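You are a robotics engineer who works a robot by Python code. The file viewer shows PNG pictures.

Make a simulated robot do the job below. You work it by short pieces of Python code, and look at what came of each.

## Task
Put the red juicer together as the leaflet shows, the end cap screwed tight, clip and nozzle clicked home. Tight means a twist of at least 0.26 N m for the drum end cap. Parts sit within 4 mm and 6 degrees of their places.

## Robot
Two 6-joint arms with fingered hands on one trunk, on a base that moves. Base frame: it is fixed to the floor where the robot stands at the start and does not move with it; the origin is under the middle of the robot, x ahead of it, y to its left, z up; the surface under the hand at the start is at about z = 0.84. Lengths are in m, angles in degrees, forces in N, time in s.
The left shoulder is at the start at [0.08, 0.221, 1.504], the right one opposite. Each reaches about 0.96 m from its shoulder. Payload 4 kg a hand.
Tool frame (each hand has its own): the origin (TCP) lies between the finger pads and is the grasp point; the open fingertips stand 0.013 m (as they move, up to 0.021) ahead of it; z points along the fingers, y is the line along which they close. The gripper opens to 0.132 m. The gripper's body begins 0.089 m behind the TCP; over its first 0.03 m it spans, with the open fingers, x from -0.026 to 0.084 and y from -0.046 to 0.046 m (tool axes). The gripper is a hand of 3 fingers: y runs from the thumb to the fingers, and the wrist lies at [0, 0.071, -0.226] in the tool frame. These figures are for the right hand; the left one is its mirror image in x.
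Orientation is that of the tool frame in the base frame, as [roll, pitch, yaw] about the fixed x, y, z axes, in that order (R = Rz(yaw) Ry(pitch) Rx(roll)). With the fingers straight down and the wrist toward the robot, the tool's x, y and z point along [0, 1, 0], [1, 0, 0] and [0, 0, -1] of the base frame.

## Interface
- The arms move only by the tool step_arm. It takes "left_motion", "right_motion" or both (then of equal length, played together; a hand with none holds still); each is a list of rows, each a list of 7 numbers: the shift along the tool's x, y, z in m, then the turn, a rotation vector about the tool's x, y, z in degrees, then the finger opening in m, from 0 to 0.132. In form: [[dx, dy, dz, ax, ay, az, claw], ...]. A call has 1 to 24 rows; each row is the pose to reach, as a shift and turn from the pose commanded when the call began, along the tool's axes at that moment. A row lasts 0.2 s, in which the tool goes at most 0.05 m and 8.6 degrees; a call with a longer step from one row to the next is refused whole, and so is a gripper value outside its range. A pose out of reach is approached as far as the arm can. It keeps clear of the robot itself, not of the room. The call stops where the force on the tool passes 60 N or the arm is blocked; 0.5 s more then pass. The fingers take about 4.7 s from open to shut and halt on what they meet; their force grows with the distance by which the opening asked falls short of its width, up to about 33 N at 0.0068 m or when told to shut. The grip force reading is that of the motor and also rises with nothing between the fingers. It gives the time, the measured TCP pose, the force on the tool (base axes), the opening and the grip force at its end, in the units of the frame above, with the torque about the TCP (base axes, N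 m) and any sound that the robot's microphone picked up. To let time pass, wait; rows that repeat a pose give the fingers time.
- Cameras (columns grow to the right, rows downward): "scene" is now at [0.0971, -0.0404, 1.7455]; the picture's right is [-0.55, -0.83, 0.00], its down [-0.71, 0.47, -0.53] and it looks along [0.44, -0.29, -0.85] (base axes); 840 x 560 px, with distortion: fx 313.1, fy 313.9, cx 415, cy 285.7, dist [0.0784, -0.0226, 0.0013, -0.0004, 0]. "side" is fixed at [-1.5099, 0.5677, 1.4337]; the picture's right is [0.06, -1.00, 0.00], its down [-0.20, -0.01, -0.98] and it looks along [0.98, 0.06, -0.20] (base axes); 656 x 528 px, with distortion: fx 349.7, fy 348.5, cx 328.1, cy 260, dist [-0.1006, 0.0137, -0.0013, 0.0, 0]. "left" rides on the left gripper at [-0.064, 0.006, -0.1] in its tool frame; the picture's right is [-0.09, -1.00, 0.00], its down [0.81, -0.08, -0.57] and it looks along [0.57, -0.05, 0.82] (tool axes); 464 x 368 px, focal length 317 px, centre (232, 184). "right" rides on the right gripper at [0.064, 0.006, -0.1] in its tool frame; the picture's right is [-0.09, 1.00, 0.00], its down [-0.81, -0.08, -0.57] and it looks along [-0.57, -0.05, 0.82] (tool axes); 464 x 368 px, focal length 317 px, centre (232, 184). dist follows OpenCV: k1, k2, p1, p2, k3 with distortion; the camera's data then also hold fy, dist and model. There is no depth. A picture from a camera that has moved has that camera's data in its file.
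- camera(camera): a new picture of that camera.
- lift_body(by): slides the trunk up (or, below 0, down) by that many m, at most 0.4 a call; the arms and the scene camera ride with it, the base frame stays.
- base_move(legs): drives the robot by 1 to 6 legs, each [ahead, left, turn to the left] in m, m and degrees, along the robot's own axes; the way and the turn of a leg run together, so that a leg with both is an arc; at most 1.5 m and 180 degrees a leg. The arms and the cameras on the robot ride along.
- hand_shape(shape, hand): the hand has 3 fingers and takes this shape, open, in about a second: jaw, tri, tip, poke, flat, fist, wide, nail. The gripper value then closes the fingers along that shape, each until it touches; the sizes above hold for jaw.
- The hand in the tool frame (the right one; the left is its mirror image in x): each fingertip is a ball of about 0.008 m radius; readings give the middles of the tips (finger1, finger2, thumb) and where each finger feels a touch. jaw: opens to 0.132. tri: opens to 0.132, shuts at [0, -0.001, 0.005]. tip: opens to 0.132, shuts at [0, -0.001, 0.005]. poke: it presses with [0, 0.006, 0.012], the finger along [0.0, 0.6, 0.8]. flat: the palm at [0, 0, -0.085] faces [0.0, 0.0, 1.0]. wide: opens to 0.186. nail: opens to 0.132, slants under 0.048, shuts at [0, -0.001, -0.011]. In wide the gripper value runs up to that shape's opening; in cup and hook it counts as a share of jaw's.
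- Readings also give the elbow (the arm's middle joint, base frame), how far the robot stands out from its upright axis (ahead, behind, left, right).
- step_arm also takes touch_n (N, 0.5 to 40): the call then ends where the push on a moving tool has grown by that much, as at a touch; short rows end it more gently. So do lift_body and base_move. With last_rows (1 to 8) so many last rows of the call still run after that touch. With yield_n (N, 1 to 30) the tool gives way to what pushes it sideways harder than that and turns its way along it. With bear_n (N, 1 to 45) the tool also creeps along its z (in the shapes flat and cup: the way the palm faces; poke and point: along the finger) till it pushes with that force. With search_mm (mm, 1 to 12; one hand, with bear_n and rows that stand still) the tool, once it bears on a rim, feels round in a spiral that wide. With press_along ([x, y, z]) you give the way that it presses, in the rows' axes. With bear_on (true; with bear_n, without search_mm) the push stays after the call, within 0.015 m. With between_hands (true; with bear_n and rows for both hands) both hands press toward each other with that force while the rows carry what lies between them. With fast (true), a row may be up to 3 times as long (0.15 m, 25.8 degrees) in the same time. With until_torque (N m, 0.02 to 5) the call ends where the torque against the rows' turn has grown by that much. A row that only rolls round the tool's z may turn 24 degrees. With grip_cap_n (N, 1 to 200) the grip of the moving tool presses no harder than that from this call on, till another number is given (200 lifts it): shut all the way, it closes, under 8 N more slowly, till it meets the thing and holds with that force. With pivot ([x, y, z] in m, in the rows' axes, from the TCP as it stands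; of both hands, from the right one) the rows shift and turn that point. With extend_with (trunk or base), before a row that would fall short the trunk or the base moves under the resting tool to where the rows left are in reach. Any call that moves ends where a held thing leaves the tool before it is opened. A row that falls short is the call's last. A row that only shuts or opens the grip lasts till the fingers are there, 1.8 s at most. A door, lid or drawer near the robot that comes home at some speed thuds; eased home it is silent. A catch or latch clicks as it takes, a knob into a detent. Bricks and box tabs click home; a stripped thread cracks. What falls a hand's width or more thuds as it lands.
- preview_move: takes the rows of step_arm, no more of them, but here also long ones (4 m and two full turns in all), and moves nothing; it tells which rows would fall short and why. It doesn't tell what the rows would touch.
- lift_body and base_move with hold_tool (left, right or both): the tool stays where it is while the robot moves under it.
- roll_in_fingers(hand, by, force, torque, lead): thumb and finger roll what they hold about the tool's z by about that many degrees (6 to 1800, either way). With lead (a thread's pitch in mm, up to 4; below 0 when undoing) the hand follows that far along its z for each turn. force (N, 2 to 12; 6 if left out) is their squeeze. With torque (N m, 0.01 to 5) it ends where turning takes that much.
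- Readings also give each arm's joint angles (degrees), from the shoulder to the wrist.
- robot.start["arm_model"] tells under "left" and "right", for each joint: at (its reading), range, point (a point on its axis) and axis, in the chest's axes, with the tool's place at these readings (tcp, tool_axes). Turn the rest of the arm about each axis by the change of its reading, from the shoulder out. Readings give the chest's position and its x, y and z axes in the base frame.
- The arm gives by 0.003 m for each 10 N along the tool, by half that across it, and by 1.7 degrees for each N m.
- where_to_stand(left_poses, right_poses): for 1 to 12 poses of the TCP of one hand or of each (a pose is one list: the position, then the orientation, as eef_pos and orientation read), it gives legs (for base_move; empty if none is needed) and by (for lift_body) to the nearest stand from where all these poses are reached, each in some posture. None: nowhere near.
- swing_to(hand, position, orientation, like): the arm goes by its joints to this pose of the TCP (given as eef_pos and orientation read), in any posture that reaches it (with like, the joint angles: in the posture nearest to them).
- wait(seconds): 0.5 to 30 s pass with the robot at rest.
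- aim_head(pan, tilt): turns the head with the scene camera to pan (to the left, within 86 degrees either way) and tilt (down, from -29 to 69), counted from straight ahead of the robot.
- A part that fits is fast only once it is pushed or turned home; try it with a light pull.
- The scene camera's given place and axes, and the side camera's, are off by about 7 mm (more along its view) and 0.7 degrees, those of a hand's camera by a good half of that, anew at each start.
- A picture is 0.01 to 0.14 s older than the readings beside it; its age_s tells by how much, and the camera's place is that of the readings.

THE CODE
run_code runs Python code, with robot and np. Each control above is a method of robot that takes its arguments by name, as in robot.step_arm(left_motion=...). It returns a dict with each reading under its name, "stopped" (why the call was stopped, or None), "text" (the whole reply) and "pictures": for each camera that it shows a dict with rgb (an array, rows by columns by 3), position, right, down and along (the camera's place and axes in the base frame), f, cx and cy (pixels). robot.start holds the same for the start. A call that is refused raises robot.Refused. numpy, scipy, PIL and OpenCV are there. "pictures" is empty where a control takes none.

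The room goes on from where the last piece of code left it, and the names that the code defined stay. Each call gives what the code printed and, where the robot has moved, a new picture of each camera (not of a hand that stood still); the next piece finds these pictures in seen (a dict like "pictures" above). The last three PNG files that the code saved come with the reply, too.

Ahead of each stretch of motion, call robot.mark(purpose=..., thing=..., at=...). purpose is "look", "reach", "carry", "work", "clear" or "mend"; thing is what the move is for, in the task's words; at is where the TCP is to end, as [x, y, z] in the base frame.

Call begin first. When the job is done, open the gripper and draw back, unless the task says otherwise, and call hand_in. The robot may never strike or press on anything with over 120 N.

Request:
begin()

```text
The code runs in /workdir/runs/start0.
time: 0.0
left_eef_pos: [0.5287, 0.6817, 1.0819]
left_orientation: [-180.0, 0.0, 90.0]
left_wrist_force: [-0.3, 0.2, -0.8]
left_moment: [0.04, 0.01, 0.0]
left_width: 0.132
left_grip_force: 0.0
left_shape: jaw
left_fingertips: [[-0.0125, 0.0743, 0.0052], [0.0127, 0.0738, 0.0051], [-0.0003, -0.0758, 0.0034]]
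left_joint angles: [41.8, 73.0, 0.0, 2.9, 153.6, 106.1, 137.7]
left_elbow: [0.3589, 0.468, 1.4298]
right_eef_pos: [0.5284, -0.6814, 1.0838]
right_orientation: [-179.9, 0.1, 90.0]
right_wrist_force: [-0.9, 0.7, 0.1]
right_moment: [-0.01, -0.01, -0.02]
right_width: 0.1317
right_grip_force: 0.0
right_shape: jaw
right_fingertips: [[0.0115, 0.0738, 0.005], [-0.0122, 0.0746, 0.0048], [-0.0002, -0.0751, 0.0046]]
right_joint angles: [41.8, 63.5, 0.0, 23.1, -28.3, -115.6, -47.5]
right_elbow: [0.3439, -0.4573, 1.3705]
trunk travel left (down, up): [-0.756, 0.084]
robot x, y, heading: [0.0033, -0.0026, 0.1]
stands out: [0.667, 0.29, 0.737, 0.738]
chest position: [0.0055, 0.0008, 1.502]
chest axes: [[1.0, 0.0, -0.0034], [0.0, 1.0, 0.0], [0.0034, 0.0, 1.0]]
head pan, tilt: [-33.4, 57.9]
at 0 s; pictures: scene, right, left, side
```

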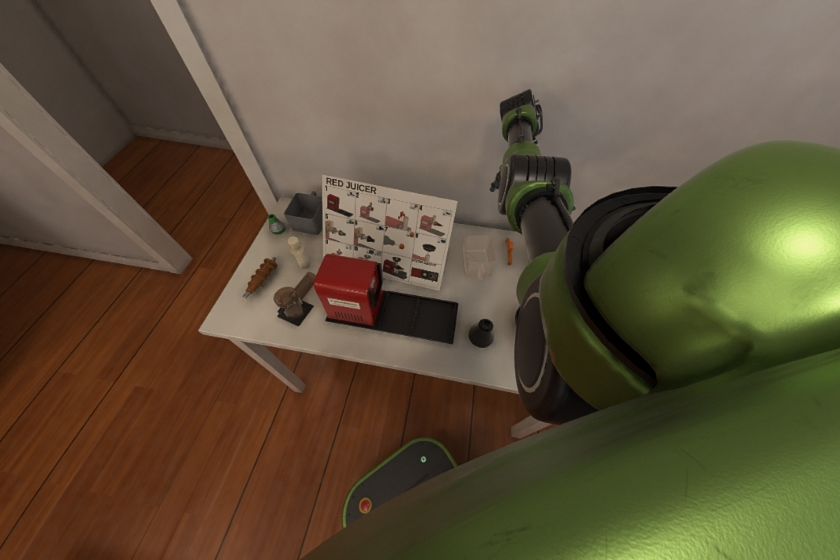

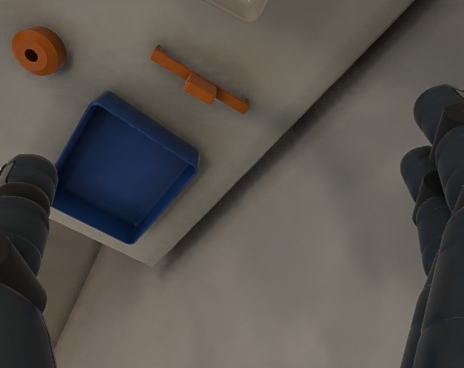

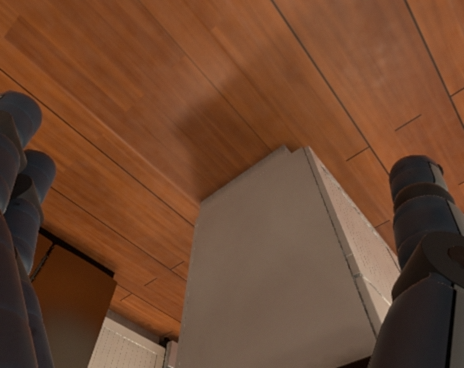

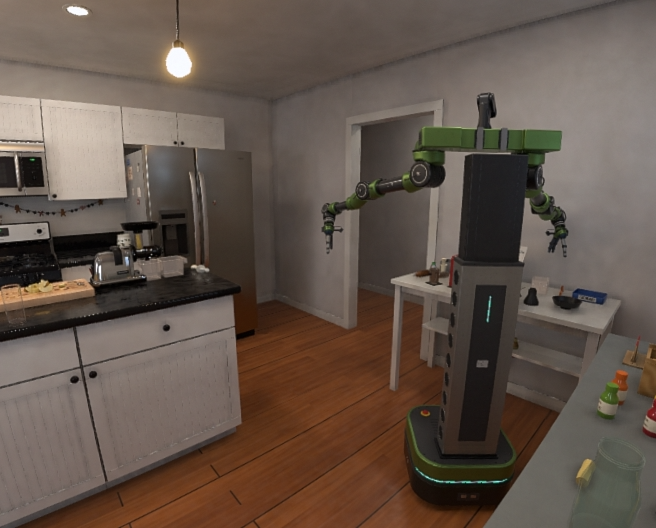

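```python
from PIL import Image
import cv2
print(robot.start.keys())
P=robot.start['pictures']
for k,v in P.items():
    print(k,{a:(b if a!='rgb' else b.shape) for a,b in v.items()})
print(robot.start['arm_model'])
def crop(p,box,s,name):
    im=Image.fromarray(p['rgb'] if isinstance(p,dict) else p).crop(box)
    im=im.resize((int(im.width*s),int(im.height*s)),Image.LANCZOS); im.save(name)
crop(P['scene'],(310,165,470,300),7,'a.png')
crop(P['scene'],(190,160,550,400),4,'b.png')
```

```text
dict_keys(['stopped', 'text', 'time', 'left_eef_pos', 'left_orientation', 'left_wrist_force', 'left_moment', 'left_width', 'left_grip_force', 'left_shape', 'left_fingertips', 'left_joint angles', 'left_elbow', 'right_eef_pos', 'right_orientation', 'right_wrist_force', 'right_moment', 'right_width', 'right_grip_force', 'right_shape', 'right_fingertips', 'right_joint angles', 'right_elbow', 'trunk travel left (down, up)', 'robot x, y, heading', 'stands out', 'chest position', 'chest axes', 'head pan, tilt', 'pictures', 'arm_model'])
scene {'position': array([ 0.0971, -0.0404,  1.7455]), 'right': array([-0.5509, -0.8346,  0.0019]), 'down': array([-0.7089,  0.4668, -0.5288]), 'along': array([ 0.4404, -0.2926, -0.8488]), 'f': 313.1, 'cx': 415.0, 'cy': 285.7, 'fy': 313.9, 'dist': array([ 0.0784, -0.0226,  0.0013, -0.0004,  0.    ]), 'model': 'radial', 'age_s': 0.097, 'rgb': (560, 840, 3)}
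right {'position': array([ 0.5356, -0.618 ,  1.1834]), 'right': array([ 0.9955, -0.0947, -0.0011]), 'down': array([-0.0769, -0.8139,  0.5759]), 'along': array([-0.0554, -0.5732, -0.8175]), 'f': 317.4, 'cx': 232.0, 'cy': 184.0, 'age_s': 0.121, 'rgb': (368, 464, 3)}
left {'position': array([0.535 , 0.6177, 1.1813]), 'right': array([-0.9956, -0.0939,  0.0011]), 'down': array([-0.0762,  0.8139,  0.576 ]), 'along': array([-0.0549,  0.5733, -0.8175]), 'f': 317.4, 'cx': 232.0, 'cy': 184.0, 'age_s': 0.105, 'rgb': (368, 464, 3)}
side {'position': array([-1.5099,  0.5677,  1.4337]), 'right': array([ 0.059 , -0.9983,  0.    ]), 'down': array([-0.201 , -0.0119, -0.9795]), 'along': array([ 0.9778,  0.0578, -0.2014]), 'f': 349.7, 'cx': 328.1, 'cy': 260.0, 'fy': 348.5, 'dist': array([-0.1006,  0.0137, -0.0013,  0.    ,  0.    ]), 'model': 'radial', 'age_s': 0.113, 'rgb': (528, 656, 3)}
{'left': {'at': [41.81, 72.97, 0.0, 2.93, 153.6, 106.08, 137.72], 'range': [[-107.0, 107.0], [-66.0, 124.0], [0.0, 0.0], [2.0, 147.0], [-164.0, 164.0], [-115.0, 115.0], [-172.0, 172.0]], 'point': [[0.0746, 0.2208, 0.104], [0.0749, 0.2208, 0.0004], [0.1552, 0.2925, -0.0323], [0.3507, 0.4672, -0.0722], [0.4232, 0.5318, -0.1354], [0.5915, 0.6822, -0.1915], [0.5468, 0.6822, -0.2453]], 'axis': [[-0.0034, 0.0, 1.0], [0.6666, -0.7454, 0.0022], [0.0, 0.0, 0.0], [0.6666, -0.7454, 0.0022], [-0.7238, -0.6465, 0.241], [-0.5179, 0.7398, 0.4295], [0.6386, 0.0003, 0.7695]], 'slides': [False, False, False, False, False, False, False], 'tcp': [0.522, 0.6821, -0.4174], 'tool_axes': [[-0.0002, 1.0, -0.0003], [1.0, 0.0002, 0.0054], [0.0054, -0.0003, -1.0]]}, 'right': {'at': [41.81, 63.46, 0.0, 23.13, -28.27, -115.57, -47.53], 'range': [[-107.0, 107.0], [-66.0, 124.0], [0.0, 0.0], [2.0, 147.0], [-164.0, 164.0], [-115.0, 115.0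], [-172.0, 172.0]], 'point': [[0.0746, -0.2208, 0.104], [0.0749, -0.2208, 0.0004], [0.1501, -0.2879, -0.0496], [0.3381, -0.4558, -0.1323], [0.418, -0.5271, -0.1765], [0.5911, -0.6819, -0.1897], [0.5464, -0.6818, -0.2436]], 'axis': [[0.0034, 0.0, -1.0], [-0.6666, -0.7454, -0.0023], [0.0, 0.0, 0.0], [-0.6666, -0.7454, -0.0023], [0.7443, -0.6654, -0.057], [-0.5677, -0.6753, 0.4708], [-0.6386, 0.0003, -0.7696]], 'slides': [False, False, False, False, False, False, False], 'tcp': [0.5216, -0.6818, -0.4157], 'tool_axes': [[0.0001, 1.0, 0.0003], [1.0, -0.0001, 0.0055], [0.0055, 0.0003, -1.0]]}}
at 0 s; pictures: a.png, b.png
```

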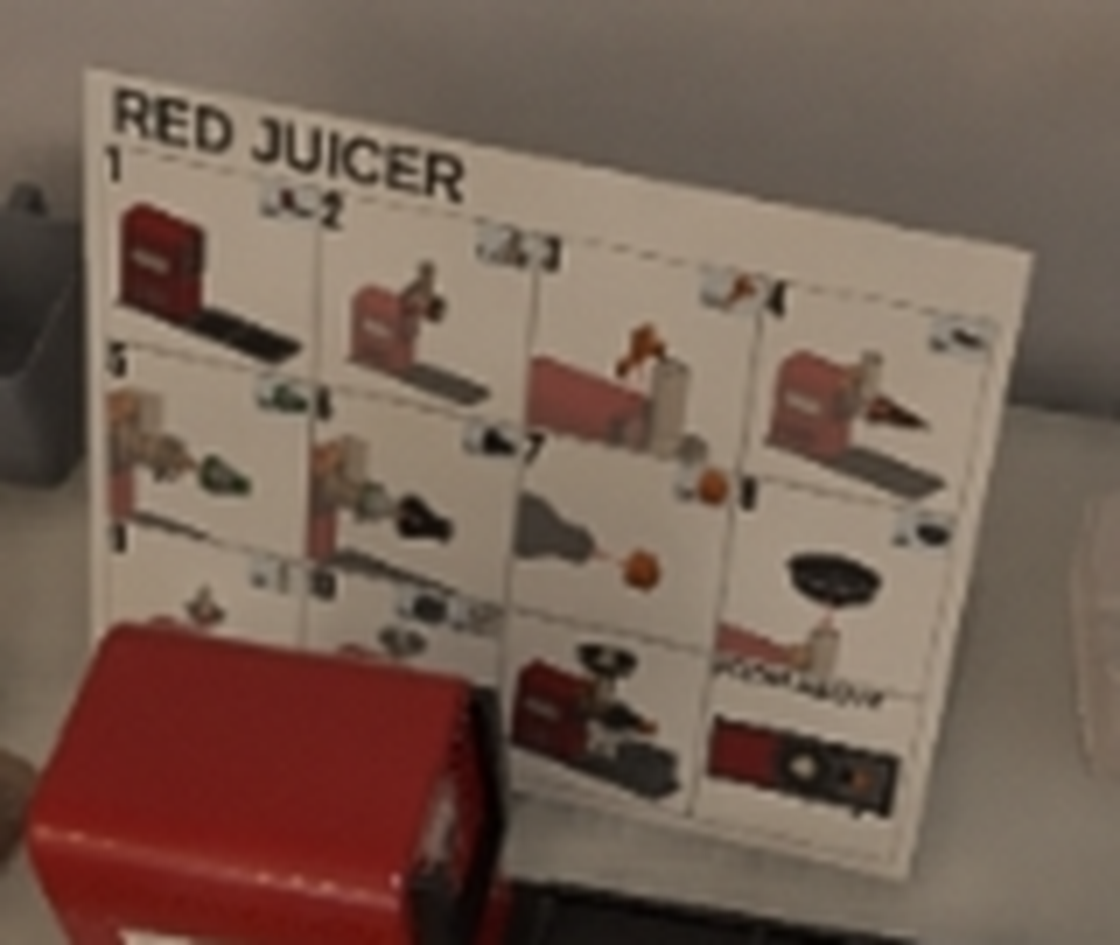

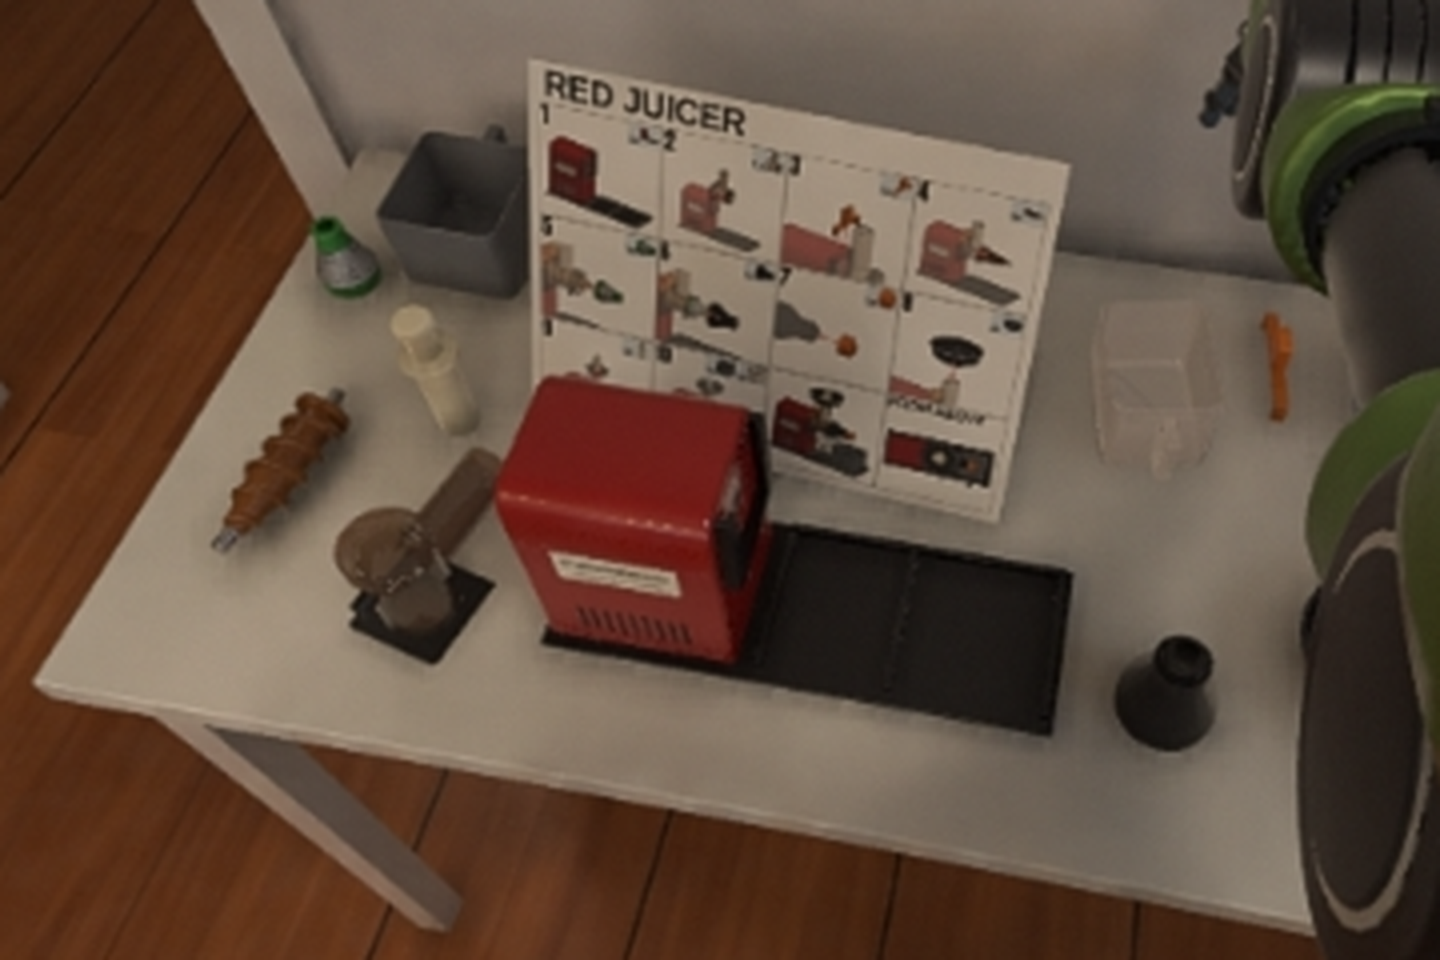

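```python
from scipy.spatial.transform import Rotation as Rot
np.set_printoptions(precision=4,suppress=True,linewidth=150)
def ray(p,u,v):
    fx=p['f'];fy=p.get('fy',fx)
    if 'dist' in p and p['dist'] is not None:
        K=np.array([[fx,0,p['cx']],[0,fy,p['cy']],[0,0,1.]])
        x,y=cv2.undistortPointsIter(np.array([[[u,v]]],float),K,np.array(p['dist'],float),None,None,(3,100,1e-9))[0,0]
    else:
        x=(u-p['cx'])/fx;y=(v-p['cy'])/fy
    d=np.array(p['along'])+x*np.array(p['right'])+y*np.array(p['down'])
    return np.array(p['position']),d/np.linalg.norm(d)
def hit(p,u,v,z):
    o,d=ray(p,u,v); return o+d*(z-o[2])/d[2]
def proj(p,X):
    X=np.atleast_2d(np.array(X,float))-np.array(p['position'])
    c=np.stack([X@p['right'],X@p['down'],X@p['along']],1)
    fx=p['f'];fy=p.get('fy',fx)
    K=np.array([[fx,0,p['cx']],[0,fy,p['cy']],[0,0,1.]])
    d=np.array(p['dist'],float) if 'dist' in p else np.zeros(5)
    return cv2.projectPoints(c,np.zeros(3),np.zeros(3),K,d)[0][:,0]
def tri(*obs):
    A=np.zeros((3,3));b=np.zeros(3);rs=[]
    for p,u,v in obs:
        o,d=ray(p,u,v);M=np.eye(3)-np.outer(d,d);A+=M;b+=M@o;rs.append((o,M))
    X=np.linalg.solve(A,b)
    return X,[float(np.linalg.norm(M@(X-o))) for o,M in rs]
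S=P['scene']
crop(P['side'],(380,230,640,400),5,'a.png')
crop(P['right'],(0,0,300,280),3.5,'b.png')
for n,(u,v) in dict(FL=(199,331),F2=(517,389),BL=(281,198),B2=(520,232),baseFL=(326,320),baseFR=(453,344),baseBR=(458,303),leafBR=(440,290)).items():
    print(n,hit(S,u,v,0.84))
print(tri((S,199,331),(P['side'],391,279)))
print(tri((S,509.5,263.5),(P['right'],156,54)),tri((S,508.5,239),(P['right'],247,106)))
```

```text
FL [0.7929 0.283  0.84  ]
F2 [ 0.1275 -0.4039  0.84  ]
BL [ 1.2115 -0.1305  0.84  ]
B2 [ 0.5479 -0.8152  0.84  ]
baseFL [ 0.6155 -0.047   0.84  ]
baseFR [ 0.3294 -0.3343  0.84  ]
baseBR [ 0.4333 -0.4339  0.84  ]
leafBR [ 0.5063 -0.4137  0.84  ]
(array([0.7947, 0.2809, 0.8345]), [0.0039403380839592075, 0.0039403380839591875])
(array([ 0.4551, -0.6833,  0.8467]), [0.005063261976003473, 0.005063261976003381]) (array([ 0.5398, -0.7478,  0.852 ]), [0.0008641855720699471, 0.0008641855720699247])
at 0 s; pictures: a.png, b.png
```

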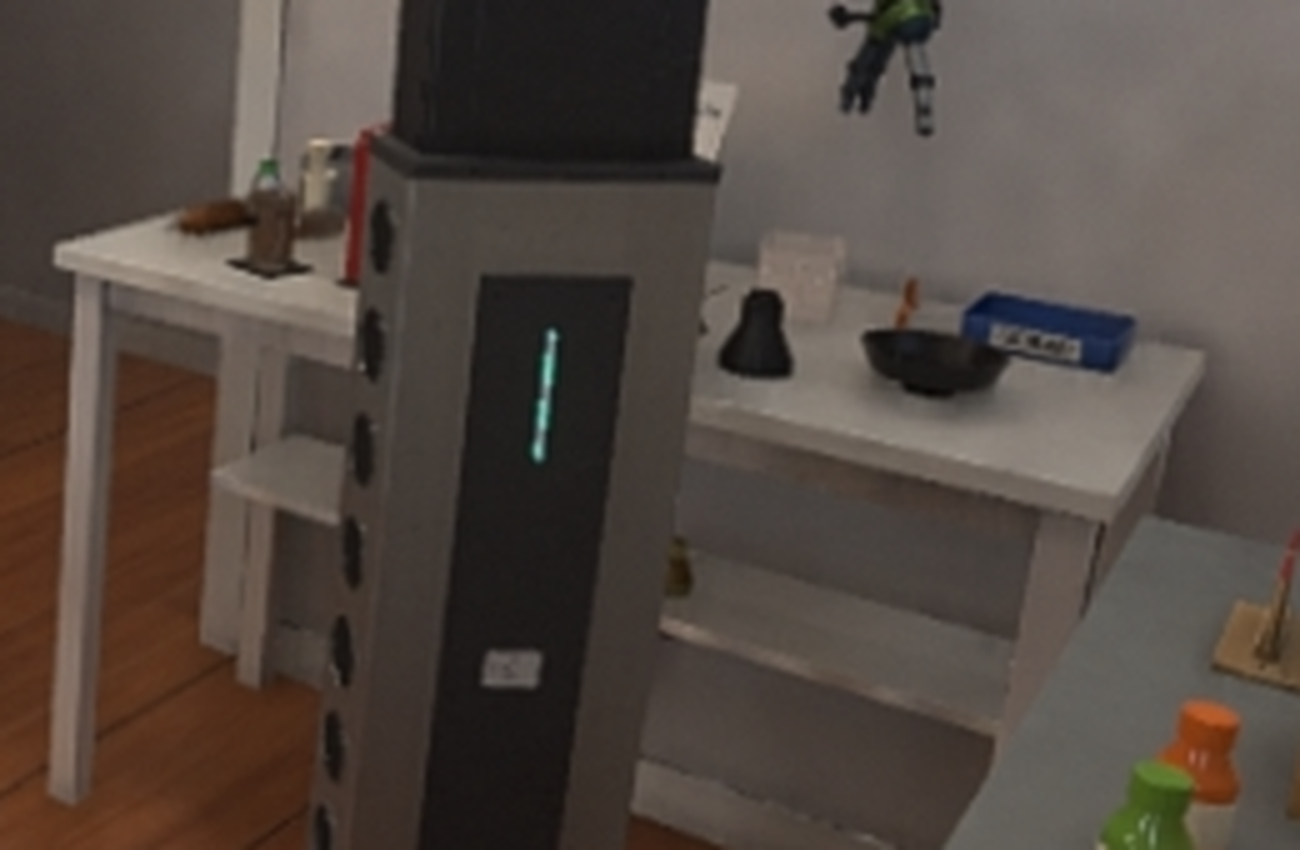

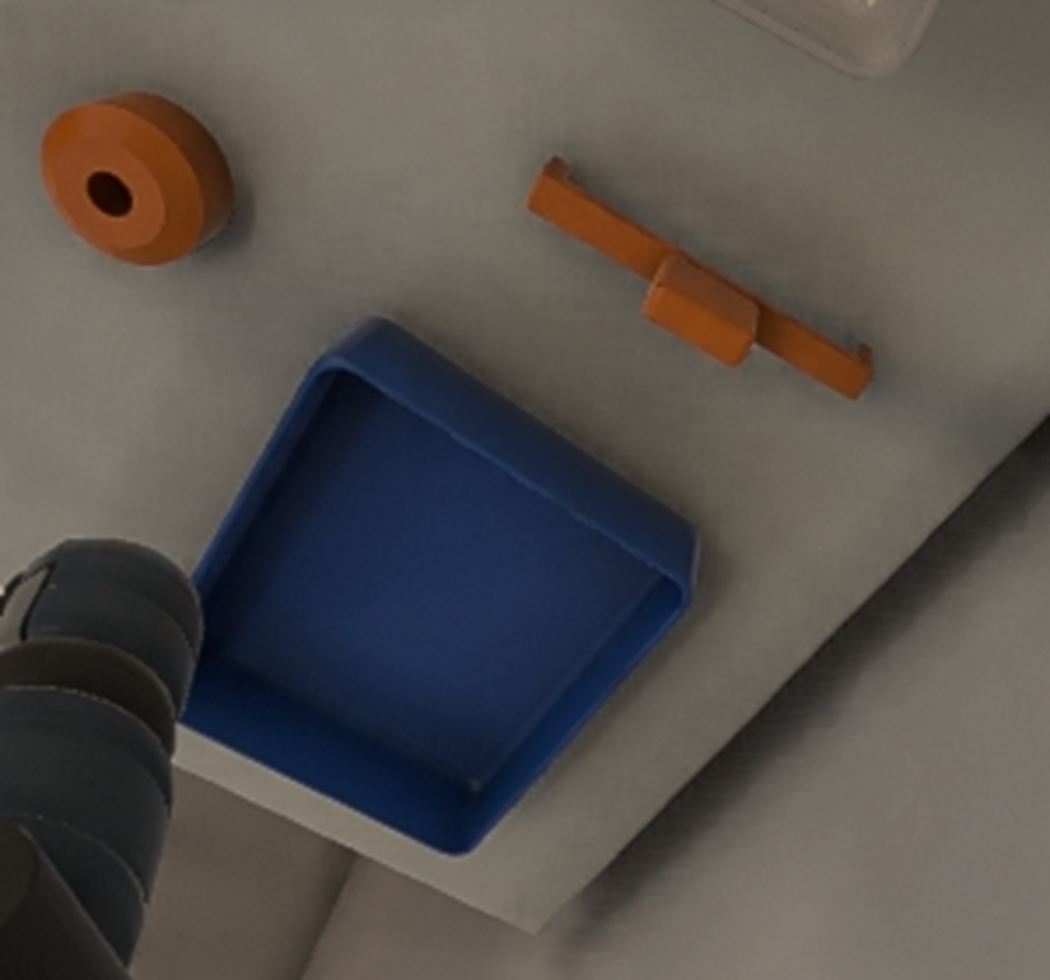

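```python
AM=robot.start['arm_model']
JI=[0,1,3,4,5,6]
def T_(R=np.eye(3),p=(0,0,0)):
    T=np.eye(4);T[:3,:3]=R;T[:3,3]=p;return T
def rv(a,deg):
    a=np.array(a,float);a=a/np.linalg.norm(a);t=np.radians(deg)
    K=np.array([[0,-a[2],a[1]],[a[2],0,-a[0]],[-a[1],a[0],0]])
    return np.eye(3)+np.sin(t)*K+(1-np.cos(t))*K@K
def orth(R):
    U,_,V=np.linalg.svd(R);return U@V
def fk(h,q,pts=False):
    m=AM[h];T=np.eye(4);ps=[];ax=[]
    for k,j in enumerate(JI):
        p=np.array(m['point'][j]);R=rv(m['axis'][j],q[k]-m['at'][j])
        ps.append(T[:3,:3]@p+T[:3,3]);ax.append(T[:3,:3]@np.array(m['axis'][j]))
        T=T@T_(R,p-R@p)
    T=T@T_(orth(np.array(m['tool_axes']).T),m['tcp'])
    return (T,np.array(ps),np.array(ax)) if pts else T
for h in ['left','right']:
    T,ps,ax=fk(h,[0,90,0,0,0,0],True);print(h);print(T);print(ps);print(ax)
for n,(u,v) in dict(c=(609,334),d=(505,528),stick=(634,360),e=(655,340)).items(): print(n,hit(P['side'],u,v,0.76),hit(P['side'],u,v,0.9))
print(hit(P['side'],602,330,0.84),hit(P['side'],620,300,0.84))
print(hit(S,345,510,0.28),hit(S,425,438,0.28),hit(S,380,464,0.28))
```

```text
left
[[ 0.0003 -0.6455  0.7638  1.0098]
 [ 1.      0.0001 -0.0003  0.2205]
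 [ 0.0001  0.7638  0.6455  0.0946]
 [ 0.      0.      0.      1.    ]]
[[0.0746 0.2208 0.104 ]
 [0.0749 0.2208 0.0004]
 [0.4498 0.2208 0.0396]
 [0.5594 0.2207 0.0021]
 [0.7919 0.2207 0.003 ]
 [0.8619 0.2206 0.0032]]
[[-0.0034  0.      1.    ]
 [-0.0001 -1.     -0.0001]
 [-0.0001 -1.     -0.0001]
 [-1.      0.0001 -0.0036]
 [-0.0002 -1.      0.    ]
 [-1.      0.0002 -0.0036]]
right
[[-0.0001 -0.6453  0.7639  1.01  ]
 [ 1.     -0.0001 -0.     -0.2208]
 [ 0.0001  0.7639  0.6453  0.0943]
 [ 0.      0.      0.      1.    ]]
[[ 0.0746 -0.2208  0.104 ]
 [ 0.0749 -0.2208  0.0004]
 [ 0.4498 -0.2208  0.0397]
 [ 0.5594 -0.2208  0.002 ]
 [ 0.792  -0.2208  0.0028]
 [ 0.862  -0.2208  0.003 ]]
[[ 0.0034  0.     -1.    ]
 [ 0.0001 -1.     -0.    ]
 [ 0.0001 -1.     -0.    ]
 [ 1.      0.0001  0.0033]
 [ 0.0001 -1.     -0.0001]
 [ 1.      0.0001  0.0033]]
c [ 0.0414 -0.7103  0.76  ] [-0.281  -0.4447  0.9   ]
d [-0.9612  0.236   0.76  ] [-1.0752  0.3049  0.9   ]
stick [-0.2312 -0.6243  0.76  ] [-0.4969 -0.3766  0.9   ]
e [-0.0385 -0.8914  0.76  ] [-0.3443 -0.5882  0.9   ]
[-0.0979 -0.5579  0.84  ] [ 0.3333 -0.9787  0.84  ]
[0.1828 0.2116 0.28  ] [ 0.2108 -0.1689  0.28  ] [0.2352 0.0328 0.28  ]
at 0 s; pictures: none, as the robot has not moved
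```

```python
TH=-44.3
RT=rv([0,0,1],TH)   # table frame -> base frame
TT=T_(RT)
def t2b(p): return RT@np.array(p,float)
def b2t(p): return RT.T@np.array(p,float)
def camT(p):
    q=dict(p)
    for k in ['position','right','down','along']: q[k]=b2t(p[k])
    return q
LIM=np.array([[-107,107],[-66,124],[2,147],[-164,164],[-115,115],[-172,172]],float)
Z0={h:fk(h,[0,90,0,0,0,0],True) for h in ['left','right']}
def wrap(a): return (a+180)%360-180
def ik(h,Tc):
    """all solutions (chest frame)"""
    T0,ps,ax=Z0[h]; sg=1 if h=='left' else -1
    wt=T0[:3,:3].T@(ps[4]-T0[:3,3])
    w=Tc[:3,3]+Tc[:3,:3]@wt-ps[1]
    a=ps[2]-ps[1];b=ps[4]-ps[2]
    L1=np.hypot(a[0],a[2]);L2=np.hypot(b[0],b[2]);a1=np.degrees(np.arctan2(a[2],a[0]));a2=np.degrees(np.arctan2(b[2],b[0]))
    out=[]
    for flip in (0,1):
        yaw=np.degrees(np.arctan2(w[1],w[0]));r=np.hypot(w[0],w[1])
        if flip: yaw=wrap(yaw+180);r=-r
        D=np.hypot(r,w[2]);c=(D*D-L1*L1-L2*L2)/(2*L1*L2)
        if abs(c)>1: continue
        e=np.degrees(np.arccos(c))
        th1=np.degrees(np.arctan2(w[2],r)-np.arctan2(L2*np.sin(np.radians(e)),L1+L2*c))
        q2=wrap(th1-a1+90);q3=e+a1-a2
        R3=rv([0,0,1],yaw)@rv([0,-1,0],q2-90+q3)
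        M=R3.T@Tc[:3,:3]@T0[:3,:3].T
        b5=np.degrees(np.arccos(np.clip(M[0,0],-1,1)))
        a4=np.degrees(np.arctan2(M[1,0],-M[2,0]));a6=np.degrees(np.arctan2(M[0,1],M[0,2]))
        for (A,B,C) in ((a4,b5,a6),(a4+180,-b5,a6+180)):
            out.append(np.array([sg*yaw,q2,q3,wrap(-sg*A),-B,wrap(-sg*C)]))
    return out
def margin(q): return float(np.min(np.minimum(q-LIM[:,0],LIM[:,1]-q)))
for h in ['left','right']:
    q=np.array(AM[h]['at'])[JI];print(q,ik(h,fk(h,q))[:2])
St=camT(S);Rt0=camT(P['right'])
for n,(u,v,z) in dict(drum=(295,313,.84),aug1=(245,296,.86),aug2=(275,258,.86),screen=(277,227,.84),pusher=(304,264,.84),grey=(305,222,.84),cap=(481.5,335,.84),clear=(477,262,.84),clip=(509,251,.86),mFL=(314,284,1.05),mFR=(368,291,1.05),mBR=(378,262,1.05),leafTL=(322,175,1.15),leafTR=(457,201,1.15),leafBR=(440,290,.84)).items():
    print(n,hit(St,u,v,z))
print('nozzle',hit(Rt0,31,55,.865))
```

```text
[ 41.81  72.97   2.93 153.6  106.08 137.72] [array([  41.7744,   64.1465,   21.3002,  -28.0193, -114.5783,  -46.9004]), array([ 41.7744,  64.1465,  21.3002, 151.9807, 114.5783, 133.0996])]
[  41.81   63.46   23.13  -28.27 -115.57  -47.53] [array([  41.7682,   63.4109,   23.1261,  -28.2373, -115.5382,  -47.4704]), array([ 41.7682,  63.4109,  23.1261, 151.7627, 115.5382, 132.5296])]
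drum [0.4788 0.5006 0.84  ]
aug1 [0.499  0.6675 0.86  ]
aug2 [0.6588 0.6392 0.86  ]
screen [0.8096 0.7055 0.84  ]
pusher [0.6662 0.5444 0.84  ]
grey [0.8547 0.6132 0.84  ]
cap [ 0.5153 -0.0919  0.84  ]
clear [ 0.7915 -0.0547  0.84  ]
clip [ 0.8456 -0.1594  0.86  ]
mFL [0.4788 0.3785 1.05  ]
mFR [0.4846 0.2356 1.05  ]
mBR [0.5792 0.2333 1.05  ]
leafTL [0.7727 0.4341 1.15  ]
leafTR [0.7452 0.0477 1.15  ]
leafBR [0.6512 0.0575 0.84  ]
nozzle [ 0.7116 -0.2463  0.865 ]
at 0 s; pictures: none, as the robot has not moved
```

```python
ST={'r':robot.start}
def upd(r):
    ST['r']=r; return r
def rob():
    x,y,hd=ST['r']['robot x, y, heading'];p=b2t([x,y,0]);return np.array([p[0],p[1],hd-TH])
def leg_to(X,Y,H):
    c=rob();dh=H-c[2];d=rv([0,0,1],-c[2]-dh/2)@np.array([X-c[0],Y-c[1],0]);t=np.radians(dh)/2
    k=1 if abs(t)<1e-6 else t/np.sin(t)
    return [float(d[0]*k),float(d[1]*k),float(dh)]
def pose(h):
    r=ST['r'];return T_(RT.T@Rot.from_euler('xyz',r[h+'_orientation'],degrees=True).as_matrix(),b2t(r[h+'_eef_pos']))
def chest():
    r=ST['r'];return T_(RT.T@orth(np.array(r['chest axes']).T),b2t(r['chest position']))
def joints(h): return np.array(ST['r'][h+'_joint angles'])[JI]
def mark(purpose,thing,at): robot.mark(purpose=purpose,thing=thing,at=[float(v) for v in t2b(at)])
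L=leg_to(0.10,0.25,0);print(L)
mark('reach','juicer parts on the table',[0.63,-0.43,1.08])
r=upd(robot.base_move(legs=[L]));print(r['text']);print(rob())
mark('look','juicer parts and leaflet',pose('right')[:3,3])
r=upd(robot.aim_head(pan=0,tilt=58))
```

```text
[0.1876722026643919, 0.19981318768374895, -44.4]
time: 3.3
left_eef_pos: [1.0962, 0.2075, 1.0819]
left_orientation: [-180.0, 0.1, 44.3]
left_wrist_force: [0.0, -0.4, 0.3]
left_moment: [0.01, 0.0, 0.0]
left_width: 0.132
left_grip_force: 0.1
left_shape: jaw
left_fingertips: [[-0.0125, 0.0743, 0.0052], [0.0127, 0.0738, 0.0051], [-0.0003, -0.0758, 0.0034]]
left_joint angles: [41.8, 72.7, 0.0, 3.5, 153.5, 106.4, 137.5]
left_elbow: [0.8191, 0.1822, 1.4264]
right_eef_pos: [0.1183, -0.7452, 1.0853]
right_orientation: [-179.8, -0.1, 44.3]
right_wrist_force: [-0.6, -0.4, 0.0]
right_moment: [0.01, 0.02, 0.04]
right_width: 0.1317
right_grip_force: 0.0
right_shape: jaw
right_fingertips: [[0.0115, 0.0738, 0.005], [-0.0122, 0.0746, 0.0048], [-0.0002, -0.0751, 0.0046]]
right_joint angles: [41.8, 63.9, 0.0, 22.3, -28.2, -115.2, -47.3]
right_elbow: [0.1498, -0.4557, 1.3758]
trunk travel left (down, up): [-0.756, 0.084]
robot x, y, heading: [0.2382, 0.1092, -45.8]
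stands out: [0.667, 0.29, 0.737, 0.739]
chest position: [0.2407, 0.1061, 1.5036]
chest axes: [[0.6975, -0.7166, -0.0031], [0.7166, 0.6975, 0.0], [0.0022, -0.0023, 1.0]]
head pan, tilt: [-33.4, 57.9]
[ 0.0942  0.2445 -1.5   ]
at 5 s; pictures: scene, right, left, side
```

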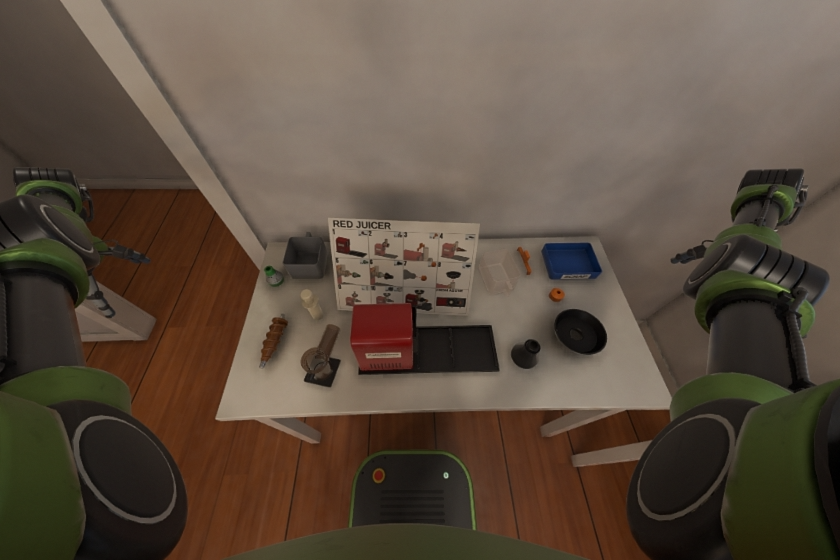

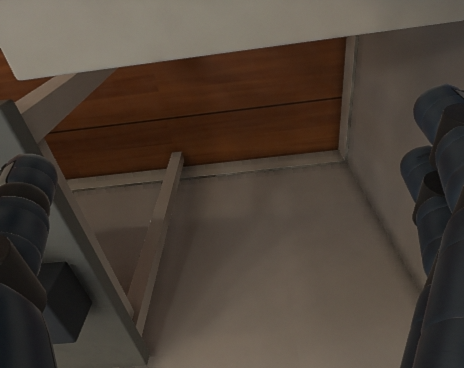

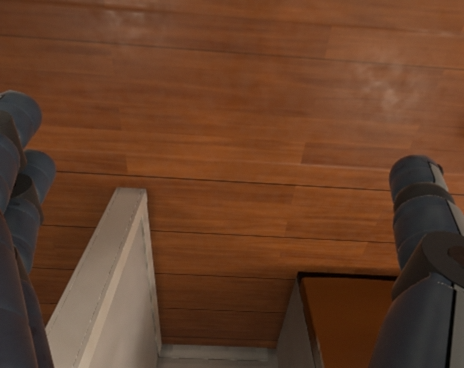

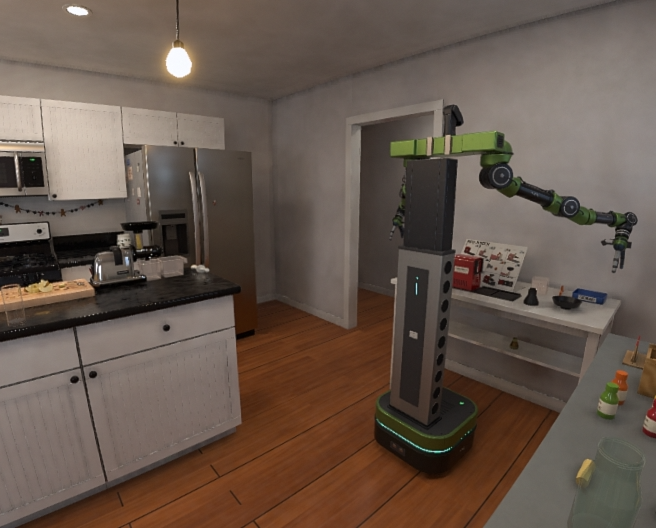

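```python
S1=camT(seen['scene']);SD1=camT(seen['side'])
crop(S1,(240,210,430,400),6,'a.png')
crop(S1,(410,210,630,390),6,'b.png')
crop(SD1,(440,225,630,340),7,'c.png')
print(hit(S1,216,418,.84),hit(S1,669,408,.84),hit(S1,599,237,.84),hit(S1,268,243,.84))
```

```text
[0.3739 0.759  0.84  ] [ 0.3691 -0.4349  0.84  ] [ 0.9586 -0.4551  0.84  ] [0.9646 0.7584 0.84  ]
at 5 s; pictures: a.png, b.png, c.png
```

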